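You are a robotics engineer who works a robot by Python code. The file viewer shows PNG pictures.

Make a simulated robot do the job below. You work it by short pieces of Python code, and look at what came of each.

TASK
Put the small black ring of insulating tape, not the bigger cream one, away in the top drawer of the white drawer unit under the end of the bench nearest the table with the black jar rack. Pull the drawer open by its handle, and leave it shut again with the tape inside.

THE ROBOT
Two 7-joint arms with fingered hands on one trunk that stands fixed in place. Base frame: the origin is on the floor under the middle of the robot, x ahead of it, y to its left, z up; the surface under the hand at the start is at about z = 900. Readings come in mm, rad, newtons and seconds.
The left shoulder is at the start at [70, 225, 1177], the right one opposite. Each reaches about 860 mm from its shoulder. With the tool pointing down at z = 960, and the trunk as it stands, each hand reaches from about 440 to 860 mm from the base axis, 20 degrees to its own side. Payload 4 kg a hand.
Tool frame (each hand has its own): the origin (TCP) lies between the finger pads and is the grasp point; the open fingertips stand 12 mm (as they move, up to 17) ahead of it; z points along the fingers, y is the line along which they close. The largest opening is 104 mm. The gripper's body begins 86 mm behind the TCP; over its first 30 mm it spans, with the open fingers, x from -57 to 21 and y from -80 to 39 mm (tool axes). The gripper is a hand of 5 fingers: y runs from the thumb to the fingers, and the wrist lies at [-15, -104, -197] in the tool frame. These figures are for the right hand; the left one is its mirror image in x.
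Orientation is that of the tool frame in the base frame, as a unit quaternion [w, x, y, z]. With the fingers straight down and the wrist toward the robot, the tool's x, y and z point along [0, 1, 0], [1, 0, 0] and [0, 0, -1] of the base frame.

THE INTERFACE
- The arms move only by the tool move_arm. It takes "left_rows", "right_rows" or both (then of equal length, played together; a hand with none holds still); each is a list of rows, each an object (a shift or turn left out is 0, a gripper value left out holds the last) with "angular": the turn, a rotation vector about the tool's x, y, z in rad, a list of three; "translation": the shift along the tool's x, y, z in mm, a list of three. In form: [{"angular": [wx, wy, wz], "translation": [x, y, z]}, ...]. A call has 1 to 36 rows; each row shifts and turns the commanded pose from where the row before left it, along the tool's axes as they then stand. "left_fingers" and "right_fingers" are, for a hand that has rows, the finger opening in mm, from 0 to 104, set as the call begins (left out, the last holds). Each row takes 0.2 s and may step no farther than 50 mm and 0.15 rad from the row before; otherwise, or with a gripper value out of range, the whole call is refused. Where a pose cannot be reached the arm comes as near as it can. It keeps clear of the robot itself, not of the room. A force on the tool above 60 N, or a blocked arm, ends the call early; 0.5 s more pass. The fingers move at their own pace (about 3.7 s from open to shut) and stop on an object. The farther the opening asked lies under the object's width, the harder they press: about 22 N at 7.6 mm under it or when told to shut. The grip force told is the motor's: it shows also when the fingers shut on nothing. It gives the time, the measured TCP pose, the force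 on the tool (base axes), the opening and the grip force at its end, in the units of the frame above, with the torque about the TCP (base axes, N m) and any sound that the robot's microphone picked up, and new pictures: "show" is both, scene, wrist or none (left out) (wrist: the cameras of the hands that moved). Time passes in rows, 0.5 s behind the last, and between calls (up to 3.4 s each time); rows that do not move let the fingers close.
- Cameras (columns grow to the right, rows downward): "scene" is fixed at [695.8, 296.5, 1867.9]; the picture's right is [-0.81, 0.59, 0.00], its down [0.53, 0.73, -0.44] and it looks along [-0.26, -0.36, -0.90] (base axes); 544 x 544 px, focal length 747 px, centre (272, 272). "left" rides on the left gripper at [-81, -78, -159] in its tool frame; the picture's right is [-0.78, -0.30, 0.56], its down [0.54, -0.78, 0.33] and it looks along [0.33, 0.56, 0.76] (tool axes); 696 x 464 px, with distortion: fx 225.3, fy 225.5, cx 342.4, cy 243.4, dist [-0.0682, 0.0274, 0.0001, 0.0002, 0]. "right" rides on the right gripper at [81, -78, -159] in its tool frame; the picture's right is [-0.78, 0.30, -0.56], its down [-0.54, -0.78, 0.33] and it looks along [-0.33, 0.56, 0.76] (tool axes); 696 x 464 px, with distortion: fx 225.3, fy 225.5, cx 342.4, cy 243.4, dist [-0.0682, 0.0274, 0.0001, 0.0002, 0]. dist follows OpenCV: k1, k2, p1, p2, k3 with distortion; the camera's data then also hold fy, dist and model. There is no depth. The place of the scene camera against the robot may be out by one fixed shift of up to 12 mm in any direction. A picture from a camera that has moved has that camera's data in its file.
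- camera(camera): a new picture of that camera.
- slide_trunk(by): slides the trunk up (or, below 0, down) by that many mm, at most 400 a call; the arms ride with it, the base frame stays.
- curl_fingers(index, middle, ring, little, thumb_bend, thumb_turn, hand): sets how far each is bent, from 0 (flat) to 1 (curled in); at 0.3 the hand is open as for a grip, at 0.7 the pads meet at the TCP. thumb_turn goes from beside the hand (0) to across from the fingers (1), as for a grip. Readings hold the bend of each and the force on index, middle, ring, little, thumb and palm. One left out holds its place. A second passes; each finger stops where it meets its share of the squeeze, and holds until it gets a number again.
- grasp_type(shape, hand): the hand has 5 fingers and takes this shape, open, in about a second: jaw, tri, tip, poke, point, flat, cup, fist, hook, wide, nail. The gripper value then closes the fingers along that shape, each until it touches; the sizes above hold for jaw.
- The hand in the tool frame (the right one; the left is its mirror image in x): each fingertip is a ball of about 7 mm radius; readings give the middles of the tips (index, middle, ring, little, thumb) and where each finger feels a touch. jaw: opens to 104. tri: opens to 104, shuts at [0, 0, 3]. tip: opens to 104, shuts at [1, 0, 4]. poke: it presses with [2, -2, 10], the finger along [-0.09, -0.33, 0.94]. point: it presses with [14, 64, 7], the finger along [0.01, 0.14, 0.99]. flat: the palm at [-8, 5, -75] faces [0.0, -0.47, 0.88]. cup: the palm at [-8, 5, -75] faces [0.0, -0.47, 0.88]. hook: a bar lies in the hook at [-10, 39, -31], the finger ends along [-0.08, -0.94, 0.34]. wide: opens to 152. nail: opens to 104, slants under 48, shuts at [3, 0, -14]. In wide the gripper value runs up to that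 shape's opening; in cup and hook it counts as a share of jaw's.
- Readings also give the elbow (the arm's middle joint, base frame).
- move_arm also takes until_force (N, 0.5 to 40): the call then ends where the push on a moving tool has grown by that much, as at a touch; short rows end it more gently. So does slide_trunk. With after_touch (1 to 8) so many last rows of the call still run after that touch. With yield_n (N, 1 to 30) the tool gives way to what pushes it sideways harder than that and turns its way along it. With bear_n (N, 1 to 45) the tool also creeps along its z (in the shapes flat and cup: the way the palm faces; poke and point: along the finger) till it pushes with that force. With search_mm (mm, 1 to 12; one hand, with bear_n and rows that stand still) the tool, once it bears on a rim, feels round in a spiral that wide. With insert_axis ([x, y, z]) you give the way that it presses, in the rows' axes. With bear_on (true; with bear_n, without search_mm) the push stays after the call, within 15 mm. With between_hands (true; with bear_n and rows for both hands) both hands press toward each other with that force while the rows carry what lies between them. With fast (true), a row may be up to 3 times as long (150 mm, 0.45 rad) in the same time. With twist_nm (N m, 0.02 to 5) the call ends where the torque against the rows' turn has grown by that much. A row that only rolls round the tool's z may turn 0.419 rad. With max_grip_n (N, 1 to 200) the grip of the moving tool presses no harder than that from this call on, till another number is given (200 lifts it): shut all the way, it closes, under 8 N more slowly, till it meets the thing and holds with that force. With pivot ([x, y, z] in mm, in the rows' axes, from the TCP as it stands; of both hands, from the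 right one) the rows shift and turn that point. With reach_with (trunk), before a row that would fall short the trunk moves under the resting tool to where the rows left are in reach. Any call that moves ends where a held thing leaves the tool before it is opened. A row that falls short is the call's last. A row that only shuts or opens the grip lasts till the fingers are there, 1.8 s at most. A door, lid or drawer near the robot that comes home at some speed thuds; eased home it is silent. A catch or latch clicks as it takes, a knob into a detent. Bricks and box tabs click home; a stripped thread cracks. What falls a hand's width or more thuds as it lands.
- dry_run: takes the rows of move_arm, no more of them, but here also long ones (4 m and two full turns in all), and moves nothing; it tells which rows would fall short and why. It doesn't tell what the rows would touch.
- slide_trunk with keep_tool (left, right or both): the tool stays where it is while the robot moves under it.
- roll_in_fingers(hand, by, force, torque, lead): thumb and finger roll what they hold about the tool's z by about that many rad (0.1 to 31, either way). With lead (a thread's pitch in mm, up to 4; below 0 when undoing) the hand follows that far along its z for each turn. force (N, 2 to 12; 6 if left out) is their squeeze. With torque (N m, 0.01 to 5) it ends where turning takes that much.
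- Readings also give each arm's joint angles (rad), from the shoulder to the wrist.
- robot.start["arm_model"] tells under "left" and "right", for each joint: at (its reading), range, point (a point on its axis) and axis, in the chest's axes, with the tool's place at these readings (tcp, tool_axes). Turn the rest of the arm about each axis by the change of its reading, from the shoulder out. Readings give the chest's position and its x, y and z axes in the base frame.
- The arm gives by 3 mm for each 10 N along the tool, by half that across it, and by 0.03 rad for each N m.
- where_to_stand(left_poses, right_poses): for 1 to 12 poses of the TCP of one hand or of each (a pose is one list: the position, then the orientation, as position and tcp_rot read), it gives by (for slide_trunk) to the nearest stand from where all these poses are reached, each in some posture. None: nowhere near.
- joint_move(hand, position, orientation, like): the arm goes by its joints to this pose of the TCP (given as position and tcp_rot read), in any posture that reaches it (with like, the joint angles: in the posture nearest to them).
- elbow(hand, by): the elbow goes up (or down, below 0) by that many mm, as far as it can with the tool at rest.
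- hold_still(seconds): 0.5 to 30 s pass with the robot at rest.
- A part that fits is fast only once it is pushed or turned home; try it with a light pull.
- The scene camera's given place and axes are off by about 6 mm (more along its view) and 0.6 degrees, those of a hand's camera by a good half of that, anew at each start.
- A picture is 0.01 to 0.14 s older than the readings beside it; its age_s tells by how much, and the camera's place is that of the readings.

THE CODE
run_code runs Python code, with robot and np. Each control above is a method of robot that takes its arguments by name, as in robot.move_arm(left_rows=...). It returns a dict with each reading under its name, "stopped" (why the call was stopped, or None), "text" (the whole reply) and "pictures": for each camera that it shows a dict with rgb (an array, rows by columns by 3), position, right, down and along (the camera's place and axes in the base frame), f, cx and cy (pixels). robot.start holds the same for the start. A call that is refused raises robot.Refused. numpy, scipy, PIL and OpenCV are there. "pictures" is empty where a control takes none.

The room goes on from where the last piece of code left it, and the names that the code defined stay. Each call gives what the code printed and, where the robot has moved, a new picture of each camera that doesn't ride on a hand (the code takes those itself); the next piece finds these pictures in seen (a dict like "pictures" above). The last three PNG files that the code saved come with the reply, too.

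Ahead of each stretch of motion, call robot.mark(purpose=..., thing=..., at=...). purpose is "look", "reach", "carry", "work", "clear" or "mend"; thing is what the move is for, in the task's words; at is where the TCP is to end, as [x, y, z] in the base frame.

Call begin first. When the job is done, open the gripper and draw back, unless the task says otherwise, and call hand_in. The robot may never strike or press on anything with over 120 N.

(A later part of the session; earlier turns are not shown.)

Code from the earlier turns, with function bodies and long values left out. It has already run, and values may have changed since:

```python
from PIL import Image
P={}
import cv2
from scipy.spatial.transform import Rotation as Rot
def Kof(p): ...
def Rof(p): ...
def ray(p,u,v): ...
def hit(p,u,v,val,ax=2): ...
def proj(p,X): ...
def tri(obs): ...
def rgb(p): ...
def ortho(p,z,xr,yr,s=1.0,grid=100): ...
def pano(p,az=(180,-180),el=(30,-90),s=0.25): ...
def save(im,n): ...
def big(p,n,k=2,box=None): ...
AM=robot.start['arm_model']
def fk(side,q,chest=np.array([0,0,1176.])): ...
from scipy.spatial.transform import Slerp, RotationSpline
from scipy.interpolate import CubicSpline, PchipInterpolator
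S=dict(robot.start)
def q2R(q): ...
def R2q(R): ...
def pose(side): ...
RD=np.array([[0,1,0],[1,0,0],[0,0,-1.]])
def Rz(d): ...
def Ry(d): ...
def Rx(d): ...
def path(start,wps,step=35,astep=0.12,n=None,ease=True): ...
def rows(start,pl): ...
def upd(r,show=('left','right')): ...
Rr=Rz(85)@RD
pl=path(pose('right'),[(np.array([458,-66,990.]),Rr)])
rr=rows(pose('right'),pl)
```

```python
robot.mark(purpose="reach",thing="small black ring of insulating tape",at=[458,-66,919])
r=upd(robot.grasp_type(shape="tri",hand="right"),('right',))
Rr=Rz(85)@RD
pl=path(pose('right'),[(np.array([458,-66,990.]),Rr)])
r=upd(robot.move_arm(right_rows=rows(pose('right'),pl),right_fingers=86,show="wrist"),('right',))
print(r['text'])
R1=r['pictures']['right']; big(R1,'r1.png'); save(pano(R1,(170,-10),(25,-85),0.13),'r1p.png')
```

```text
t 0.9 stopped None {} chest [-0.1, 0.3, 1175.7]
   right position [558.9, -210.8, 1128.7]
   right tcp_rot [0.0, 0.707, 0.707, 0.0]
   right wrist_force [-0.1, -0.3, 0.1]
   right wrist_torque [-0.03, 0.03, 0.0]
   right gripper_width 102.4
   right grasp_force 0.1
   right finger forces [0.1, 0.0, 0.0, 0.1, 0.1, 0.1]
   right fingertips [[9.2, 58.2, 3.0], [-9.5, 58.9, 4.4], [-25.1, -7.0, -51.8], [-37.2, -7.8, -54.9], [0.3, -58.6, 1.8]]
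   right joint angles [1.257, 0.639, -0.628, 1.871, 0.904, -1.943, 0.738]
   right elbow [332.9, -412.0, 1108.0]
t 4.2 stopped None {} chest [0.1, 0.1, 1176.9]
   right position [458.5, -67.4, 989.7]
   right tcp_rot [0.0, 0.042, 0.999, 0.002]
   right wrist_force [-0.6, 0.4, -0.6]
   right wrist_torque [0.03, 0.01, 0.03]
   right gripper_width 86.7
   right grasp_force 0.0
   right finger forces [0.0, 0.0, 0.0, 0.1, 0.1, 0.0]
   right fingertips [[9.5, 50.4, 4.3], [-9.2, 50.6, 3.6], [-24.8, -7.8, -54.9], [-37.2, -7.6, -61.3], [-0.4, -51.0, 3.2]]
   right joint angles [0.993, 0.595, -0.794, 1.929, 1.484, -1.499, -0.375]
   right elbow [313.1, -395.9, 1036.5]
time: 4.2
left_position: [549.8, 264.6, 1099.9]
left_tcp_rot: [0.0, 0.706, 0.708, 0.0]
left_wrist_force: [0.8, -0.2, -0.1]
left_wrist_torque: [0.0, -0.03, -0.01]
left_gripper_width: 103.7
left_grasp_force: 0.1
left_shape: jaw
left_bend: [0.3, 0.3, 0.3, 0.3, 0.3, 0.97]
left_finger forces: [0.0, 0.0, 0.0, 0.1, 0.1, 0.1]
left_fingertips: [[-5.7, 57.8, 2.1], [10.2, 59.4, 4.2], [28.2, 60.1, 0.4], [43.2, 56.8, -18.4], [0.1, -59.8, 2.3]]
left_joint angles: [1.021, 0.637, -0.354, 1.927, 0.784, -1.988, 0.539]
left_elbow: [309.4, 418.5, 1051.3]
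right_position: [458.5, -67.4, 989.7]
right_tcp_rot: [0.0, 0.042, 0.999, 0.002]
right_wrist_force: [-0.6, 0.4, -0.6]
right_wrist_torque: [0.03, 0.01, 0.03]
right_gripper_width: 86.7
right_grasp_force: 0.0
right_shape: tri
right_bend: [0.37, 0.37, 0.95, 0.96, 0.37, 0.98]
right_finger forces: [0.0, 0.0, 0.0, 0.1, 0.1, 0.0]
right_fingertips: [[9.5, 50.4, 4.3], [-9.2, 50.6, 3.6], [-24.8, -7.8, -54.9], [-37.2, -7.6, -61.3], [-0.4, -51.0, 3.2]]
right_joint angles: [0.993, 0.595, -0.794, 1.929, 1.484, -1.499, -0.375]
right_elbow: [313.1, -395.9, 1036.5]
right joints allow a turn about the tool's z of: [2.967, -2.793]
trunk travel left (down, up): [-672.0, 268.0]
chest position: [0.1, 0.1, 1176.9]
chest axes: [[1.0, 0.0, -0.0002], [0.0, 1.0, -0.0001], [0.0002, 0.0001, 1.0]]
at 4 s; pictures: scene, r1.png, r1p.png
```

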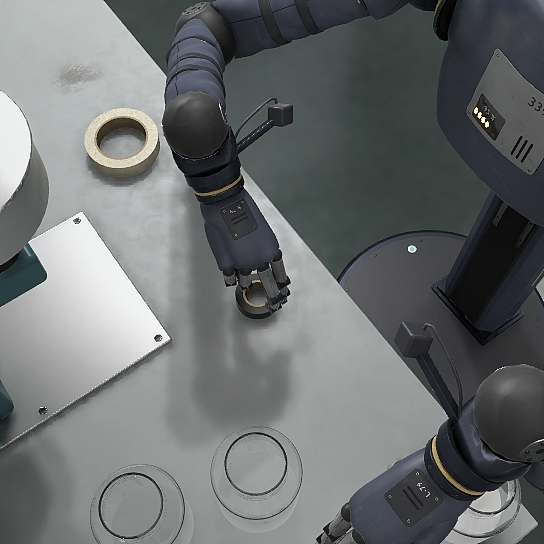

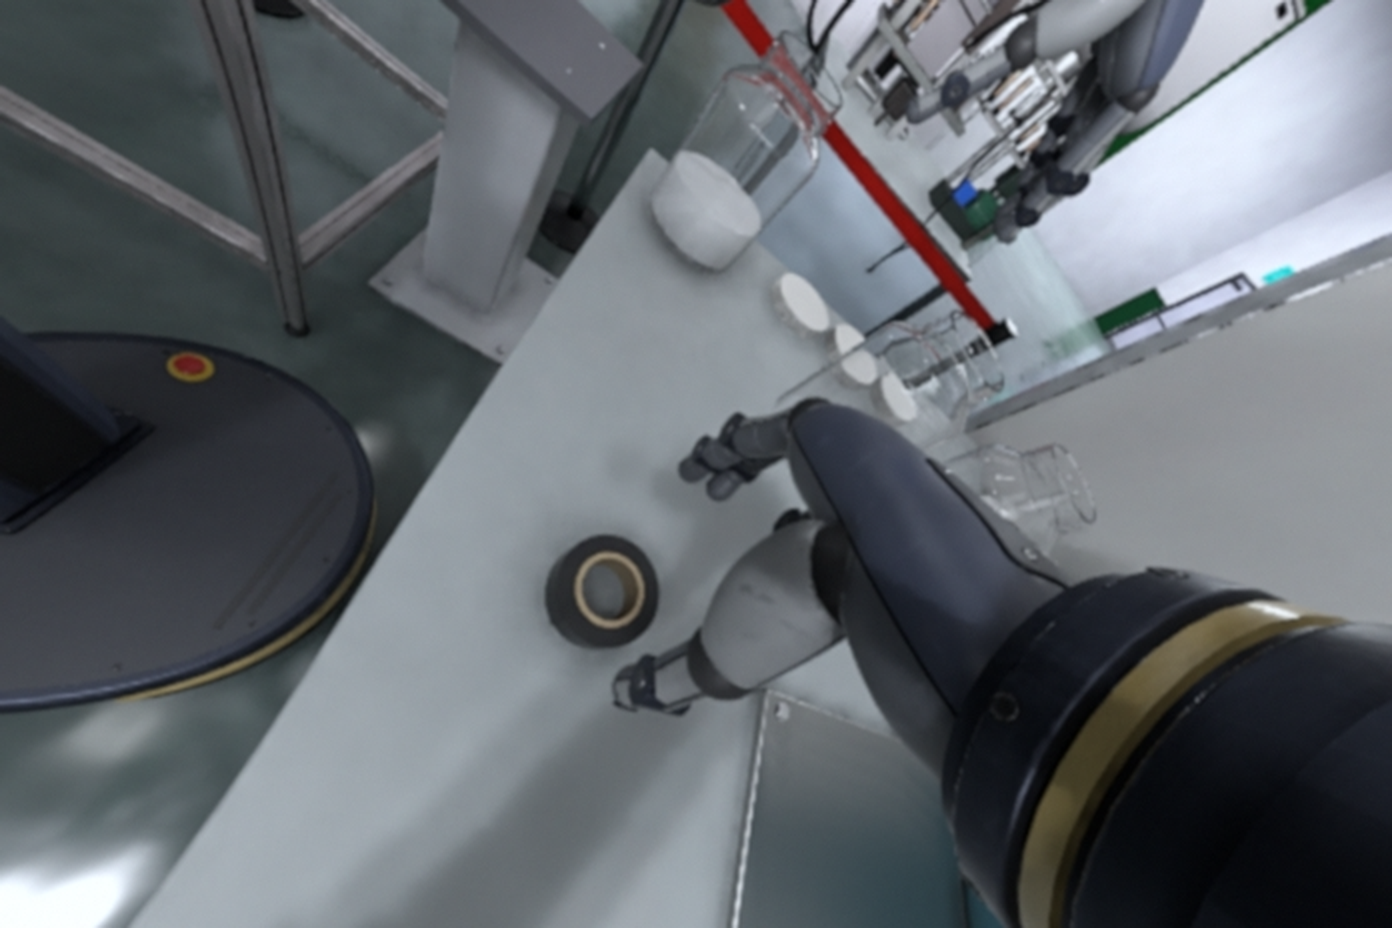

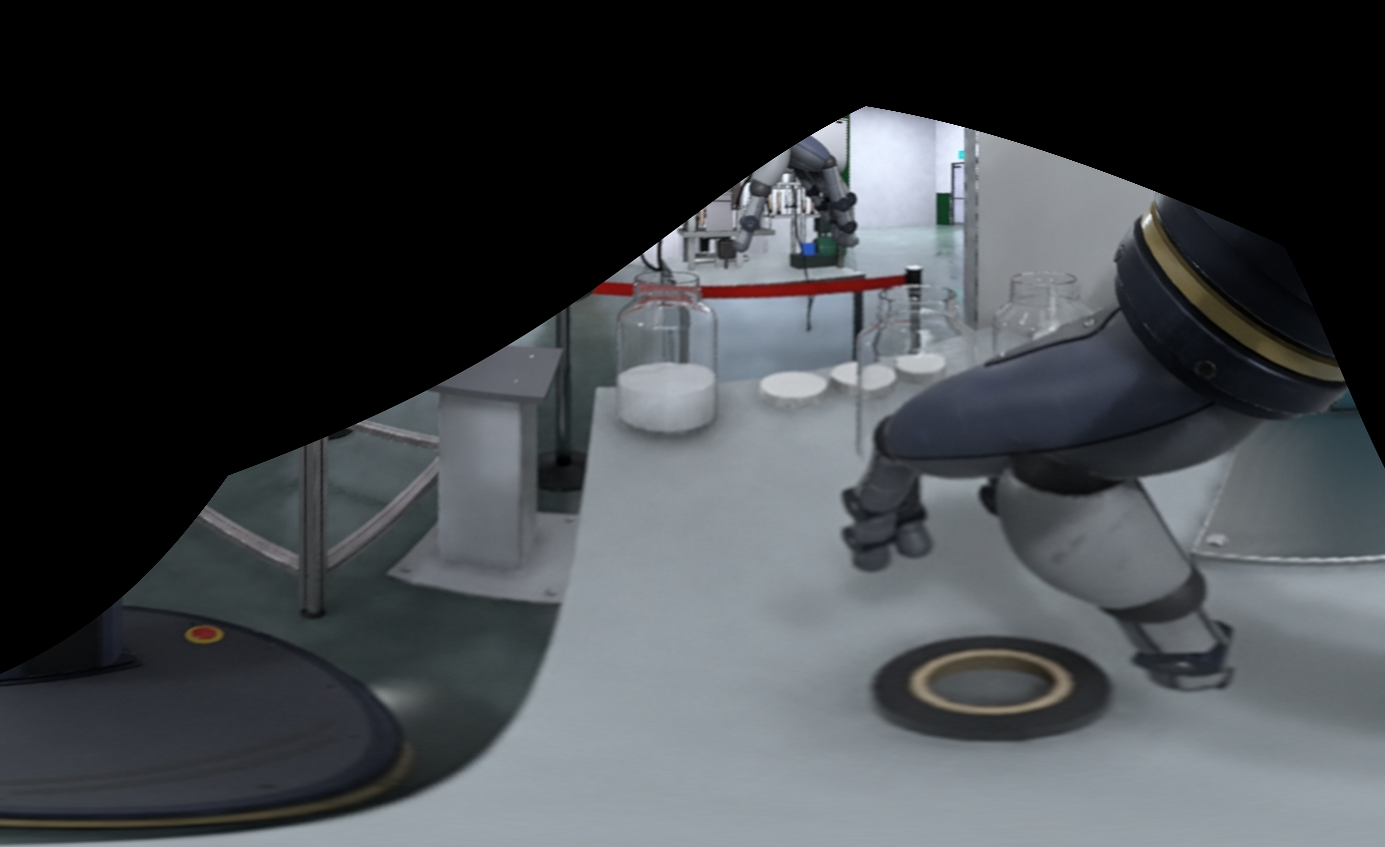

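```python
def ring(p,c,z,hw=45,s=0.2):
    im=ortho(p,z,(c[0]-hw,c[0]+hw),(c[1]-hw,c[1]+hw),s,0)
    f=im.astype(float); m=(f[...,0]-f[...,2]>22)&(f[...,0]>110)
    rr,cc=np.nonzero(m); X=c[0]+hw-rr*s; Y=c[1]+hw-cc*s
    A=np.c_[2*X,2*Y,np.ones_like(X)]; sol=np.linalg.lstsq(A,X*X+Y*Y,rcond=None)[0]
    return im,sol[:2],np.sqrt(sol[2]+sol[0]**2+sol[1]**2)
ims=[];obs=[]
for p in [P['scene'],P['right'],R1]:
    im,c,rad=ring(p,(459,-65),919); print(c,rad); ims.append(im); obs.append((p,*proj(p,[c[0],c[1],919])))
save(np.hstack(ims),'c1.png')
print(tri(obs),tri(obs[1:]),tri([obs[0],obs[2]]))
print('screw',tri([(P['scene'],158.3,338),(P['right'],212.5,247.5),(R1,391,354.5)]))
print('corner',tri([(P['scene'],538,523.5),(R1,326,74.5)]), hit(R1,326,74.5,900))
for uv in [(67,463),(190,280),(250,182)]: print('edge',hit(R1,*uv,900))
for uv in [(148,165),(184,141),(250,182),(285,110)]: print('floor',hit(R1,*uv,0))
for z in (750,800,850,900): print(z,hit(R1,294,58,z),hit(R1,320,32,z))
```

```text
[457.36751038 -68.22409824] 19.10037920874746
[462.30237311 -63.89115028] 18.71394921039009
[456.60100881 -63.92236336] 18.687628572990146
(array([458.86490223, -65.23188614, 921.41030724]), [2.0415648883178115, 3.6831838780924797, 3.093523274569969]) (array([461.37179875, -60.82141018, 906.87709177]), [0.8982197026979021, 0.8982197026979205]) (array([456.83228847, -65.94875907, 921.85433948]), [1.7055632251782635, 1.7055632251782304])
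screw (array([604.49953273, -91.74650805, 912.28094442]), [2.719865934984574, 2.674465184520651, 3.7873263585364327])
corner (array([351.39556877, 384.83077548, 898.83428839]), [0.9470028170352134, 0.9470028170353625]) [350.58200082 383.17267064 900.        ]
edge [ 350.20708993 -215.89827899  900.        ]
edge [349.93277558 -91.11338999 900.        ]
edge [347.32691452  42.55758888 900.        ]
floor [-144.3378618   485.65672698    0.        ]
floor [-114.71418483  712.36732559    0.        ]
floor [262.3338764  703.13063935   0.        ]
floor [ 182.70549851 1439.47324509    0.        ]
750 [237.68425062 643.42526075 750.        ] [238.96444049 920.1991959  750.        ]
800 [254.41579143 544.99441034 800.        ] [255.53495112 786.95401403 800.        ]
850 [271.14733223 446.56355993 850.        ] [272.10546175 653.70883215 850.        ]
900 [287.87887303 348.13270952 900.        ] [288.67597238 520.46365028 900.        ]
at 4 s; pictures: c1.png
```

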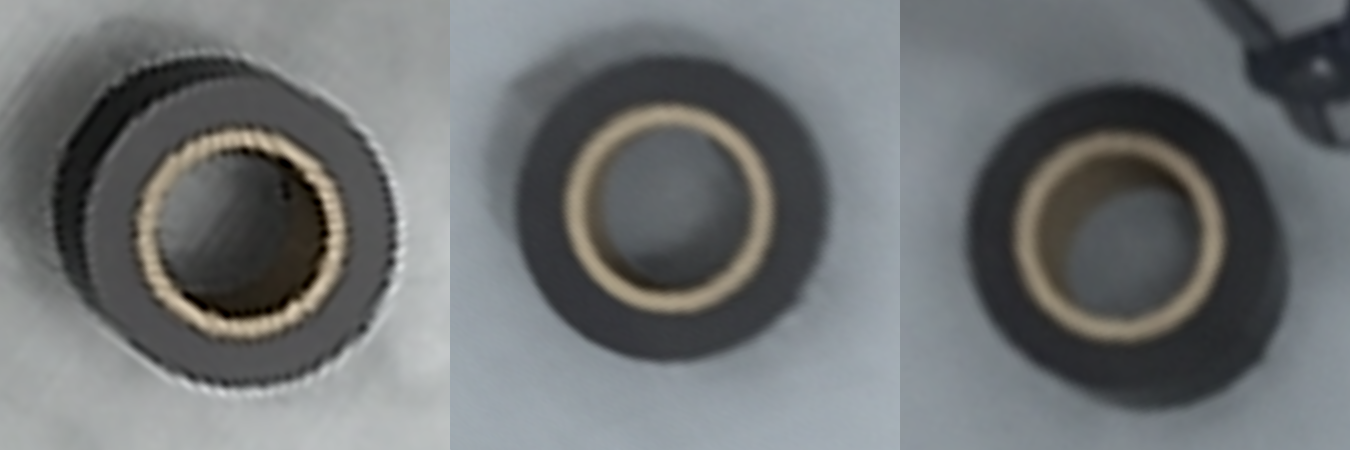

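```python
p0,R0=pose('right')
for t in S['right_fingertips']: print(proj(R1,p0+R0@np.array(t))*2)
robot.mark(purpose="reach",thing="small black ring of insulating tape",at=[458,-65,916])
pl=path(pose('right'),[(np.array([458,-65,916.]),Rr)],step=22)
r=upd(robot.move_arm(right_rows=rows(pose('right'),pl),right_fingers=80,show="wrist"),('right',))
R2=r['pictures']['right']; big(R2,'r2.png',3,(200,120,520,420))
Z={'translation':[0,0,0],'angular':[0,0,0]}
if r['stopped'] is None and abs(r['right_wrist_force'][2])<3 and max(r['right_finger forces'])<1:
    r=upd(robot.move_arm(right_rows=[Z],right_fingers=50,max_grip_n=12,show="wrist"),('right',))
    R3=r['pictures']['right']; big(R3,'r3.png',3,(200,120,520,420))
```

```text
[693.13266857 471.76801369]
[722.92382235 491.40757112]
[819.79893114 593.37546088]
[858.42062297 606.02353841]
[637.15799069 692.36674422]
t 5.5 stopped None {} chest [0.1, -0.0, 1176.9]
   right position [458.1, -63.9, 916.0]
   right tcp_rot [0.001, 0.043, 0.999, 0.0]
   right wrist_force [-0.2, 0.0, 0.1]
   right wrist_torque [-0.04, -0.01, 0.02]
   right gripper_width 80.0
   right grasp_force 0.0
   right finger forces [0.1, 0.0, 0.0, 0.0, 0.0, 0.0]
   right fingertips [[8.7, 47.1, 3.7], [-9.2, 47.2, 4.0], [-24.8, -7.8, -54.9], [-36.9, -8.3, -62.9], [-0.3, -48.1, 3.0]]
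   right joint angles [0.855, 0.609, -0.853, 1.909, 1.372, -1.382, -0.468]
   right elbow [286.6, -400.9, 1004.3]
t 6.8 stopped None {} chest [0.1, 0.1, 1176.9]
   right position [458.1, -63.8, 916.0]
   right tcp_rot [0.001, 0.043, 0.999, 0.0]
   right wrist_force [0.1, 0.3, 0.3]
   right wrist_torque [-0.02, -0.01, -0.01]
   right gripper_width 54.1
   right grasp_force 12.0
   right finger forces [6.0, 5.3, 0.0, 0.0, 10.9, 0.0]
   right fingertips [[8.1, 34.5, 4.2], [-8.9, 33.7, 3.6], [-24.8, -7.2, -60.6], [-35.6, -8.1, -66.2], [-0.1, -36.3, 3.5]]
   right joint angles [0.855, 0.609, -0.853, 1.909, 1.372, -1.382, -0.468]
   right elbow [286.6, -400.9, 1004.3]
at 7 s; pictures: scene, r2.png, r3.png
```

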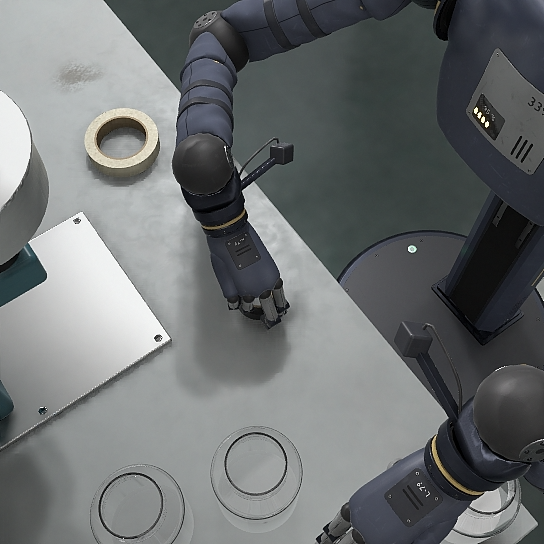

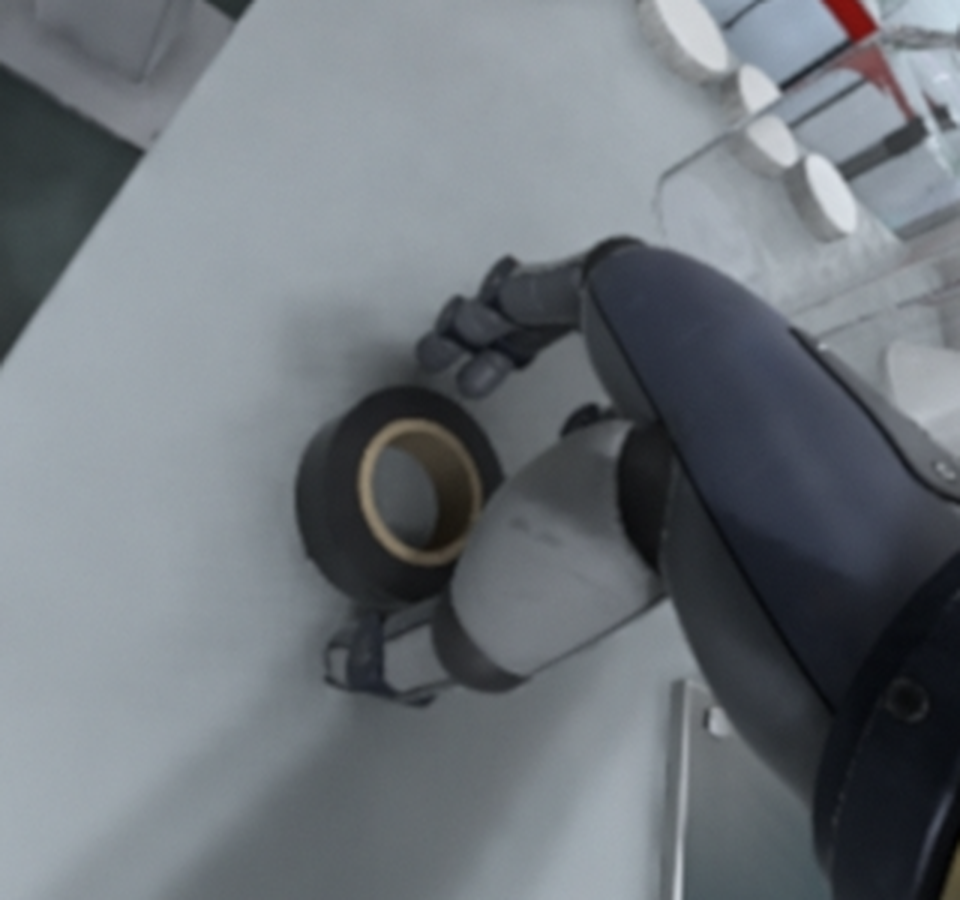

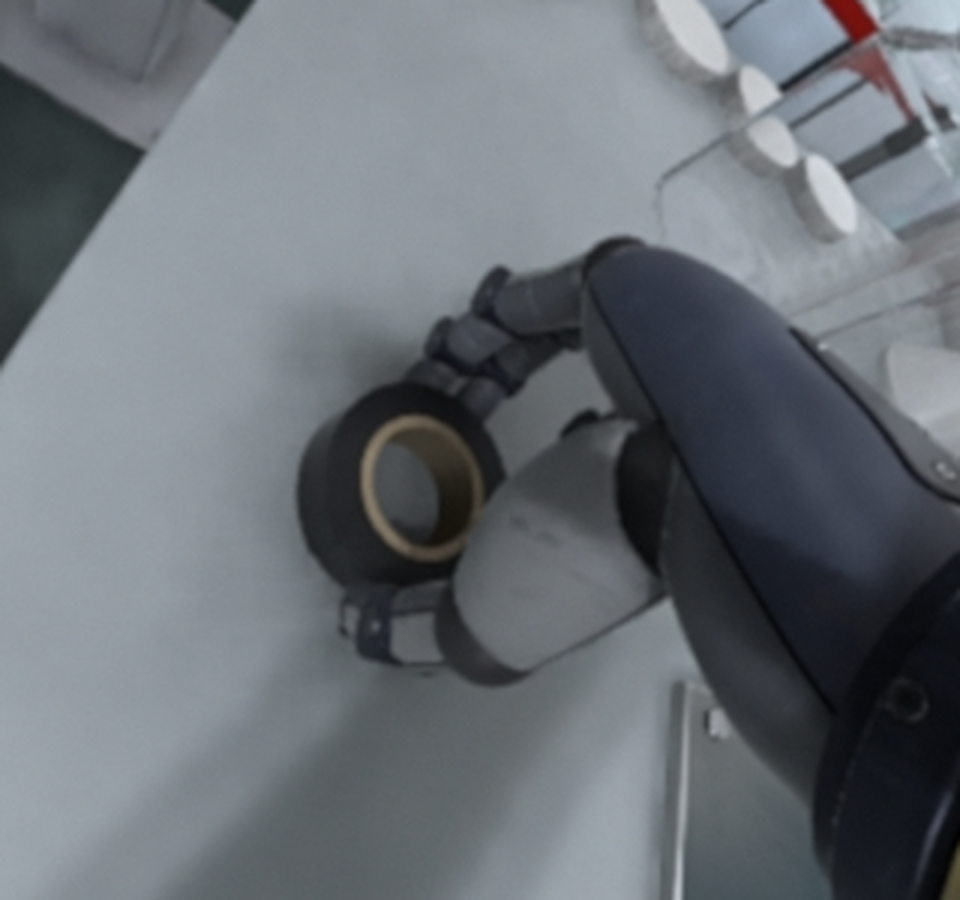

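```python
robot.mark(purpose="carry",thing="small black ring of insulating tape",at=[255,-110,930])
r=upd(robot.slide_trunk(by=150))
R4=robot.camera(camera='right')['pictures']['right']; big(R4,'r4.png')
L1=robot.camera(camera='left')['pictures']['left']; big(L1,'l1.png')
Rw=Rz(88)@RD
pl=path(pose('right'),[(np.array([330,-90,1000.]),Rw),(np.array([255,-110,930.]),Rw)])
print(robot.dry_run(right_rows=rows(pose('right'),pl))['text'])
```

```text
t 9.1 stopped the held thing left the tool; the commanded pose is now the measured one {'heard': 'thud'} chest [0.4, 1.0, 1301.7]
   left position [550.5, 265.1, 1231.5]
   left tcp_rot [0.0, 0.706, 0.708, 0.0]
   left wrist_force [-0.2, 0.2, -0.1]
   left wrist_torque [-0.01, -0.01, -0.01]
   left gripper_width 103.7
   left grasp_force 0.1
   left finger forces [0.0, 0.0, 0.1, 0.0, 0.0, 0.0]
   left fingertips [[-5.7, 57.8, 2.1], [10.2, 59.4, 4.2], [28.2, 60.1, 0.4], [43.2, 56.8, -18.4], [0.1, -59.8, 2.3]]
   left joint angles [1.047, 0.632, -0.354, 1.92, 0.791, -2.005, 0.539]
   left elbow [310.9, 413.4, 1184.2]
   right position [459.9, -63.7, 1049.0]
   right tcp_rot [0.001, 0.043, 0.999, 0.0]
   right wrist_force [-0.2, 0.5, 0.7]
   right wrist_torque [0.03, -0.05, -0.03]
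   right gripper_width 48.8
   right grasp_force 0.1
   right finger forces [0.1, 0.0, 0.1, 0.1, 0.1, 0.1]
   right fingertips [[7.9, 31.6, 4.6], [-7.7, 32.3, 3.5], [-24.9, -7.9, -57.7], [-36.2, -8.0, -64.5], [-0.2, -32.2, 3.1]]
   right joint angles [0.876, 0.613, -0.852, 1.913, 1.388, -1.393, -0.456]
   right elbow [292.6, -400.7, 1134.6]
every row is in reach
right fingertips at the last pose, as now bent (base frame): [[246.0, -79.0, 927.0], [263.0, -79.0, 927.0], [279.0, -119.0, 986.0], [291.0, -120.0, 993.0], [253.0, -144.0, 928.0]]
at 10 s; pictures: scene, r4.png, l1.png
```

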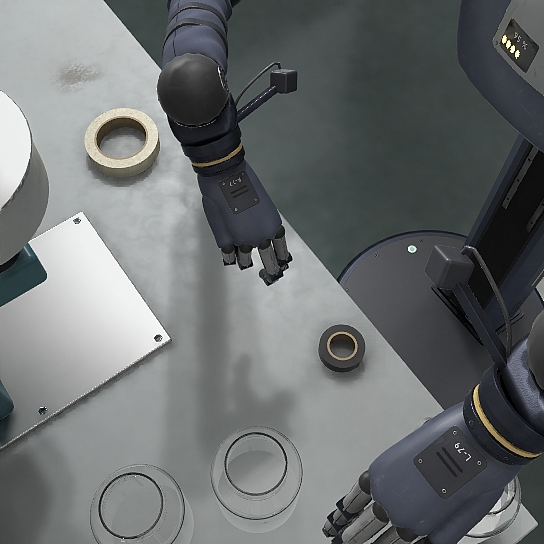

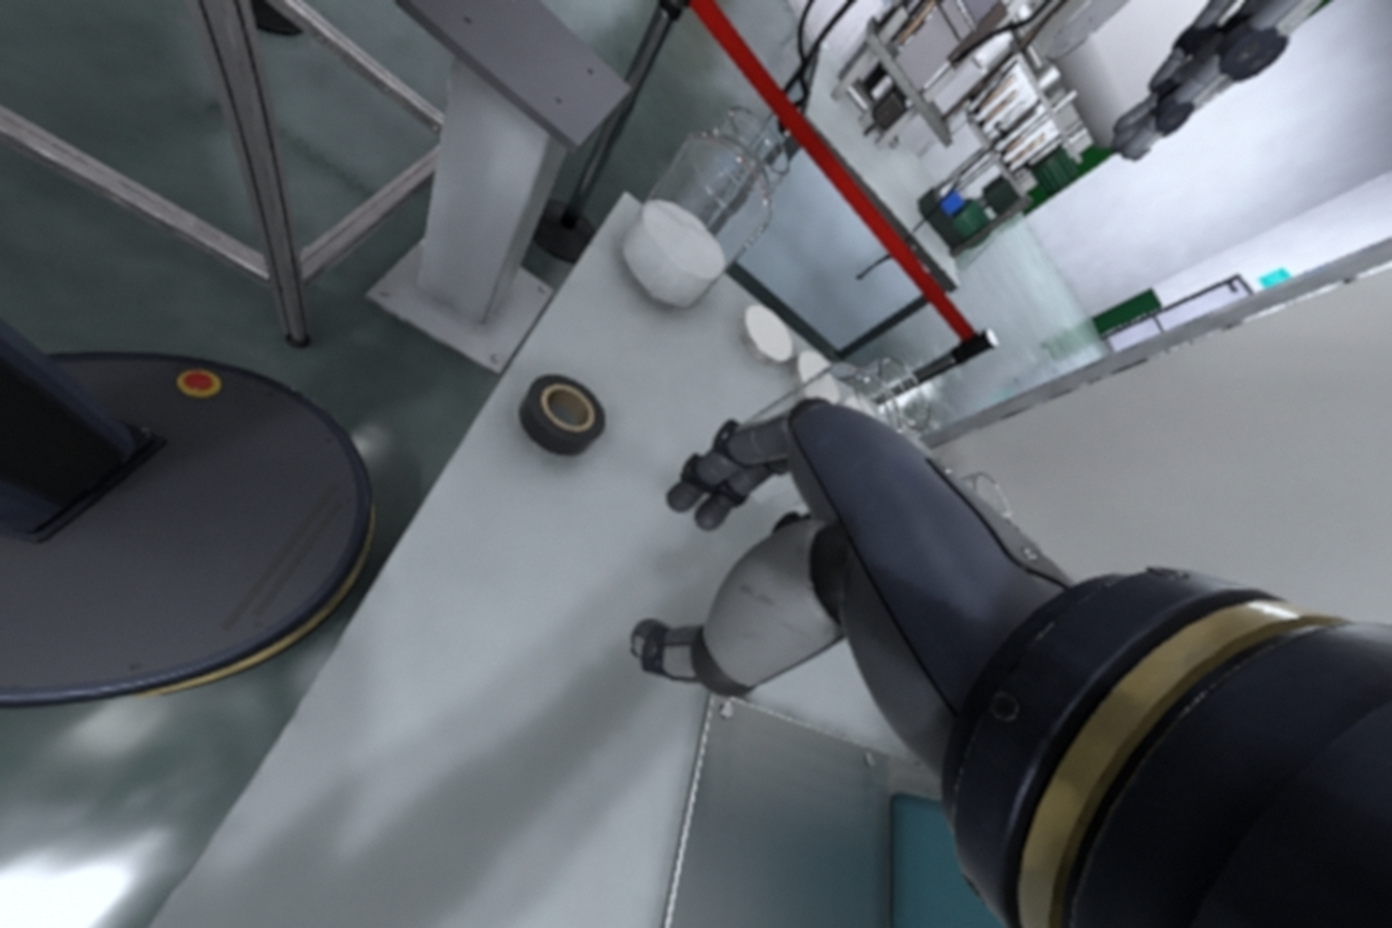

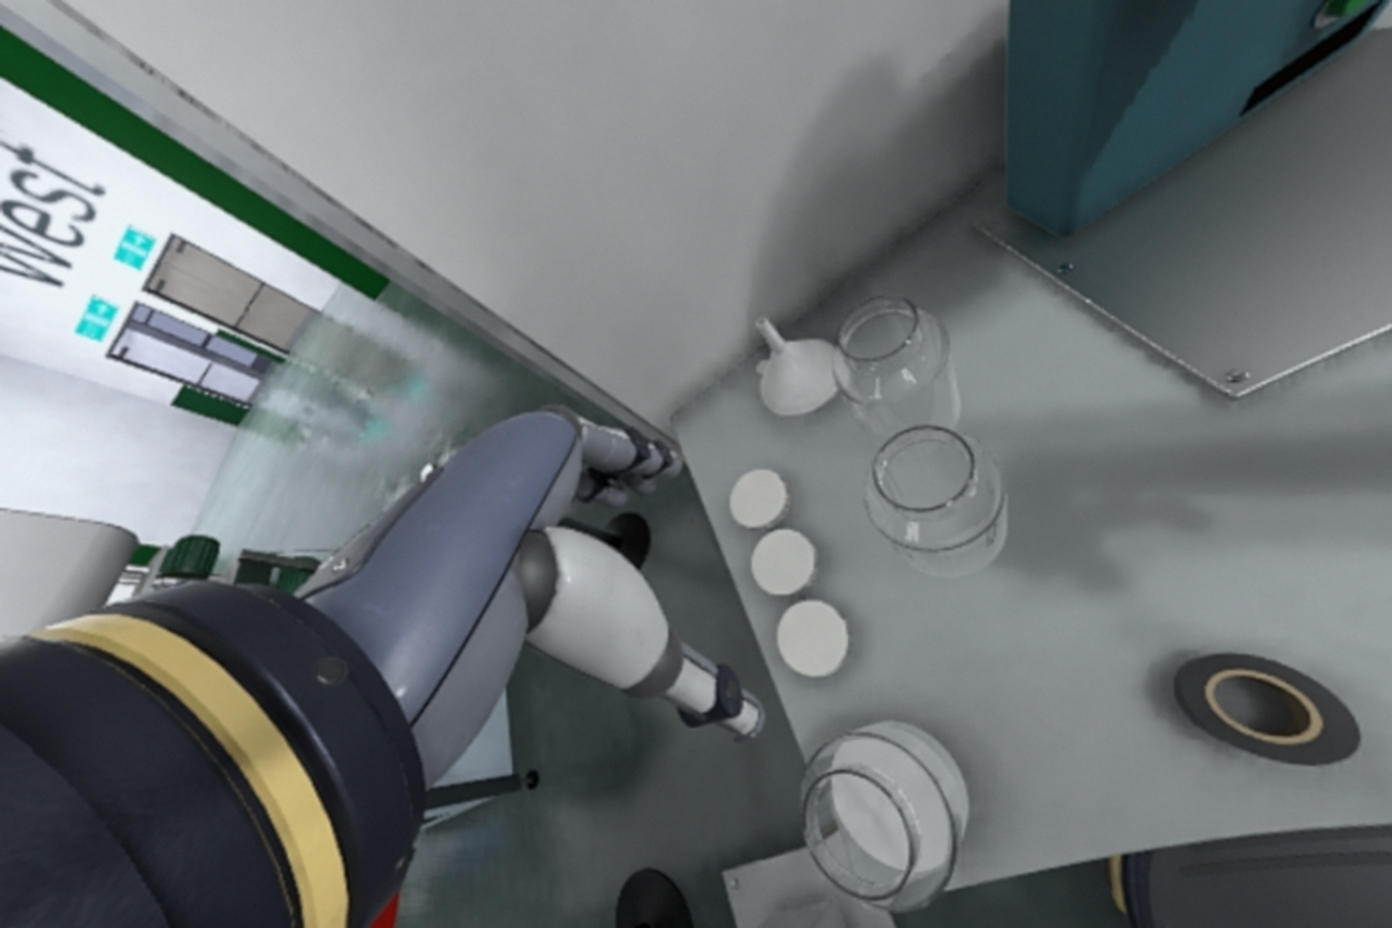

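```python
def ring2(p,c,z,hw=45,s=0.2):
    im=ortho(p,z,(c[0]-hw,c[0]+hw),(c[1]-hw,c[1]+hw),s,0)
    f=im.astype(float); m=(f[...,0]-f[...,2]>20)
    thr=np.percentile(f[...,0][m],90)*0.85
    m&=f[...,0]>thr
    rr,cc=np.nonzero(m); X=c[0]+hw-rr*s; Y=c[1]+hw-cc*s
    for it in range(4):
        A=np.c_[2*X,2*Y,np.ones_like(X)]; sol=np.linalg.lstsq(A,X*X+Y*Y,rcond=None)[0]
        rad=np.sqrt(sol[2]+sol[0]**2+sol[1]**2); k=np.abs(np.hypot(X-sol[0],Y-sol[1])-rad)<(5-it); X=X[k];Y=Y[k]
    cv2.circle(im,(int((c[1]+hw-sol[1])/s),int((c[0]+hw-sol[0])/s)),int(rad/s),(255,0,0),1)
    cv2.circle(im,(int((c[1]+hw-sol[1])/s),int((c[0]+hw-sol[0])/s)),int(30.5/s),(0,255,0),1)
    return im,sol[:2],rad
ims=[];obs=[]
for p in [R1,R2,R3]:
    im,c,rad=ring2(p,(459,-65),919); print(c,rad,p['position']); ims.append(im); obs.append((p,*proj(p,[c[0],c[1],919])))
print(tri(obs[:2]))
ims2=[];obs2=[]
c0=hit(seen['scene'],342,346,919); print(c0)
SC1=seen['scene']
for p in [SC1,R4,L1]:
    im,c,rad=ring2(p,np.round(c0[:2]),919); print(c,rad,p['position']); ims2.append(im); obs2.append((p,*proj(p,[c[0],c[1],919])))
print(tri(obs2),tri(obs2[1:]))
save(np.vstack([np.hstack(ims),np.hstack(ims2)]),'c1.png')
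big(R3,'c2.png',8,(280,210,400,350))
print('corner',tri([(R4,313,96),(R1,326,74.5)]))
```

```text
[456.69639671 -63.84179362] 18.727416254429176 [ 370.7 -139.1 1147.5]
[455.73881568 -64.45259005] 18.252441111211933 [ 370.3 -135.3 1073.2]
[455.59117016 -63.08975665] 18.112796902385455 [ 370.2 -135.2 1073.3]
(array([458.55864919, -62.15147056, 913.95548343]), [0.03518900894414087, 0.03518900894406528])
[410.26910537  63.28192437 919.        ]
[409.90474231  62.41792174] 18.985034059952895 [ 695.8  296.5 1867.9]
[402.20764624  72.53940767] 18.474938780316812 [ 371.2 -134.4 1208.3]
[409.02315465  65.40644348] 18.875265553395185 [ 470.9  184.  1391.6]
(array([407.48071373,  66.12555332, 924.06880826]), [4.610593891109866, 6.374597594481651, 2.224090666306818]) (array([405.62760828,  67.6157196 , 924.20935487]), [4.162254697364563, 4.162254697364444])
corner (array([350.36091025, 421.39628444, 881.95328179]), [1.2510000431555222, 1.2510000431556338])
at 10 s; pictures: c1.png, c2.png
```

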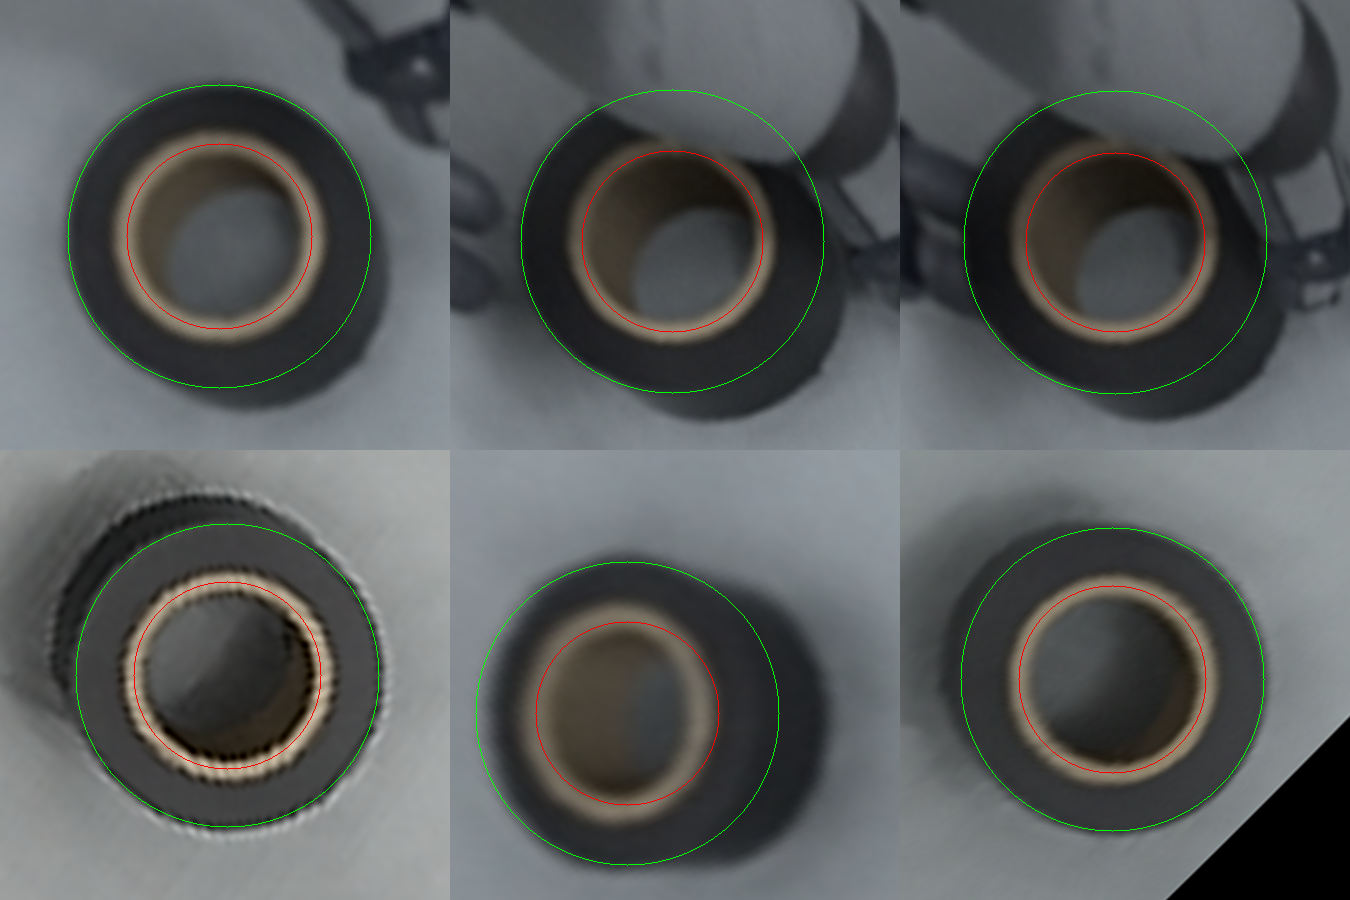

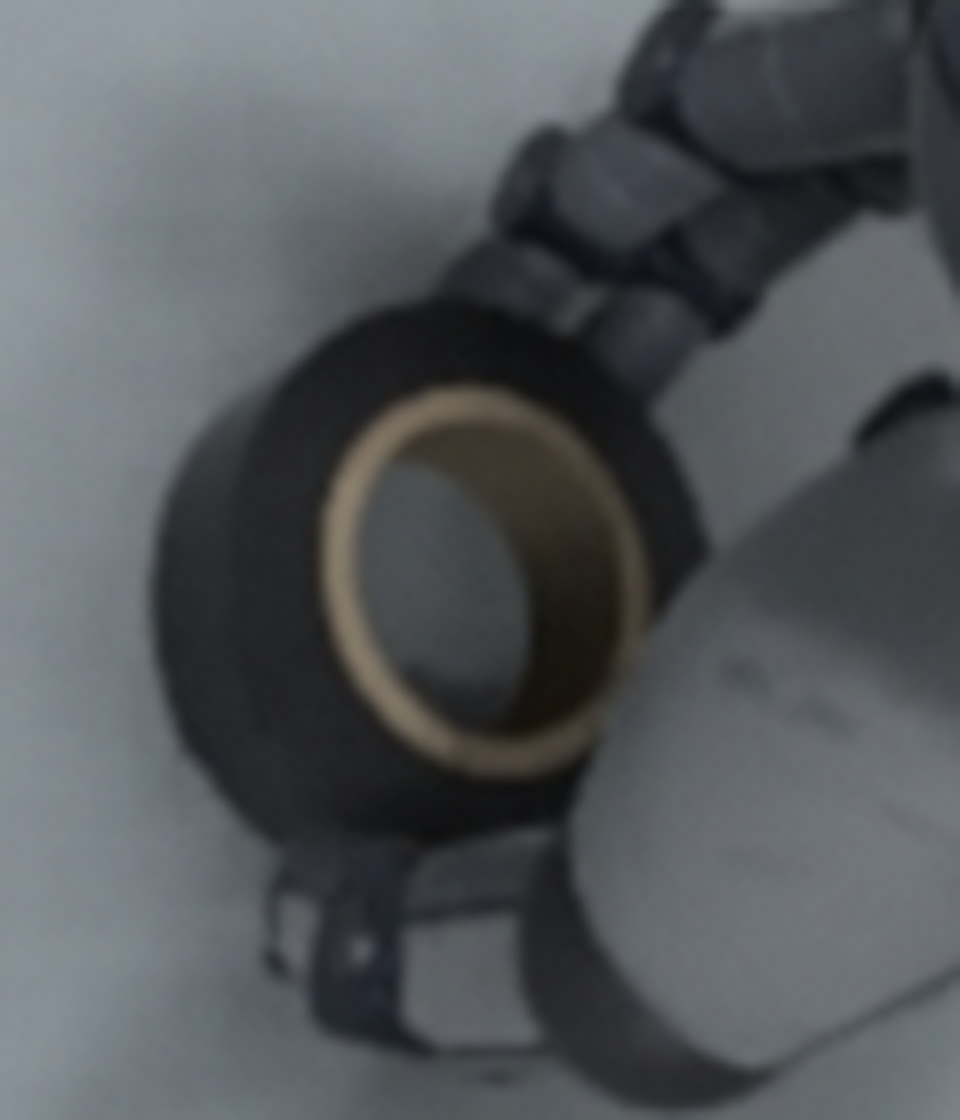

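```python
r=robot.camera(camera='right'); R4=r['pictures']['right']; print(R4['position'], [k for k in r.keys()])
if 'right_position' in r: upd(r)
Rh=Rz(115)@Ry(-20)@RD
tgt=np.array([420,35,1030.])
pl=path(pose('right'),[(tgt,Rh)])
rr=rows(pose('right'),pl)
d=robot.dry_run(right_rows=rr)['text']; print(d)
if d.startswith('every row'):
    robot.mark(purpose="mend",thing="small black ring of insulating tape",at=[420,35,1030])
    r=upd(robot.move_arm(right_rows=rr,right_fingers=80,show="wrist"),('right',))
    R5=r['pictures']['right']; big(R5,'r5.png'); save(pano(R5,(210,30),(30,-80),0.13),'r5p.png')
```

```text
[ 369.2 -135.3 1208.7] ['stopped', 'text', 'taken', 'pictures']
every row is in reach
right fingertips at the last pose, as now bent (base frame): [[397.0, 59.0, 1038.0], [413.0, 66.0, 1038.0], [452.0, 22.0, 1080.0], [464.0, 24.0, 1086.0], [431.0, 7.0, 1017.0]]
t 11.3 stopped None {} chest [1.0, -0.5, 1303.7]
   right position [419.6, 35.1, 1030.7]
   right tcp_rot [-0.037, -0.215, 0.961, 0.17]
   right wrist_force [0.0, -0.8, -0.5]
   right wrist_torque [-0.03, -0.04, -0.04]
   right gripper_width 78.6
   right grasp_force 0.1
   right finger forces [0.1, 0.1, 0.1, 0.0, 0.1, 0.1]
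   right fingertips [[9.5, 47.5, 4.3], [-8.0, 47.4, 4.5], [-25.8, -7.0, -54.6], [-37.2, -8.5, -61.7], [-0.1, -47.9, 2.7]]
   right joint angles [0.792, 0.365, -0.857, 1.644, 1.712, -1.405, -1.051]
   right elbow [301.8, -328.5, 1092.1]
at 11 s; pictures: scene, r5.png, r5p.png
```

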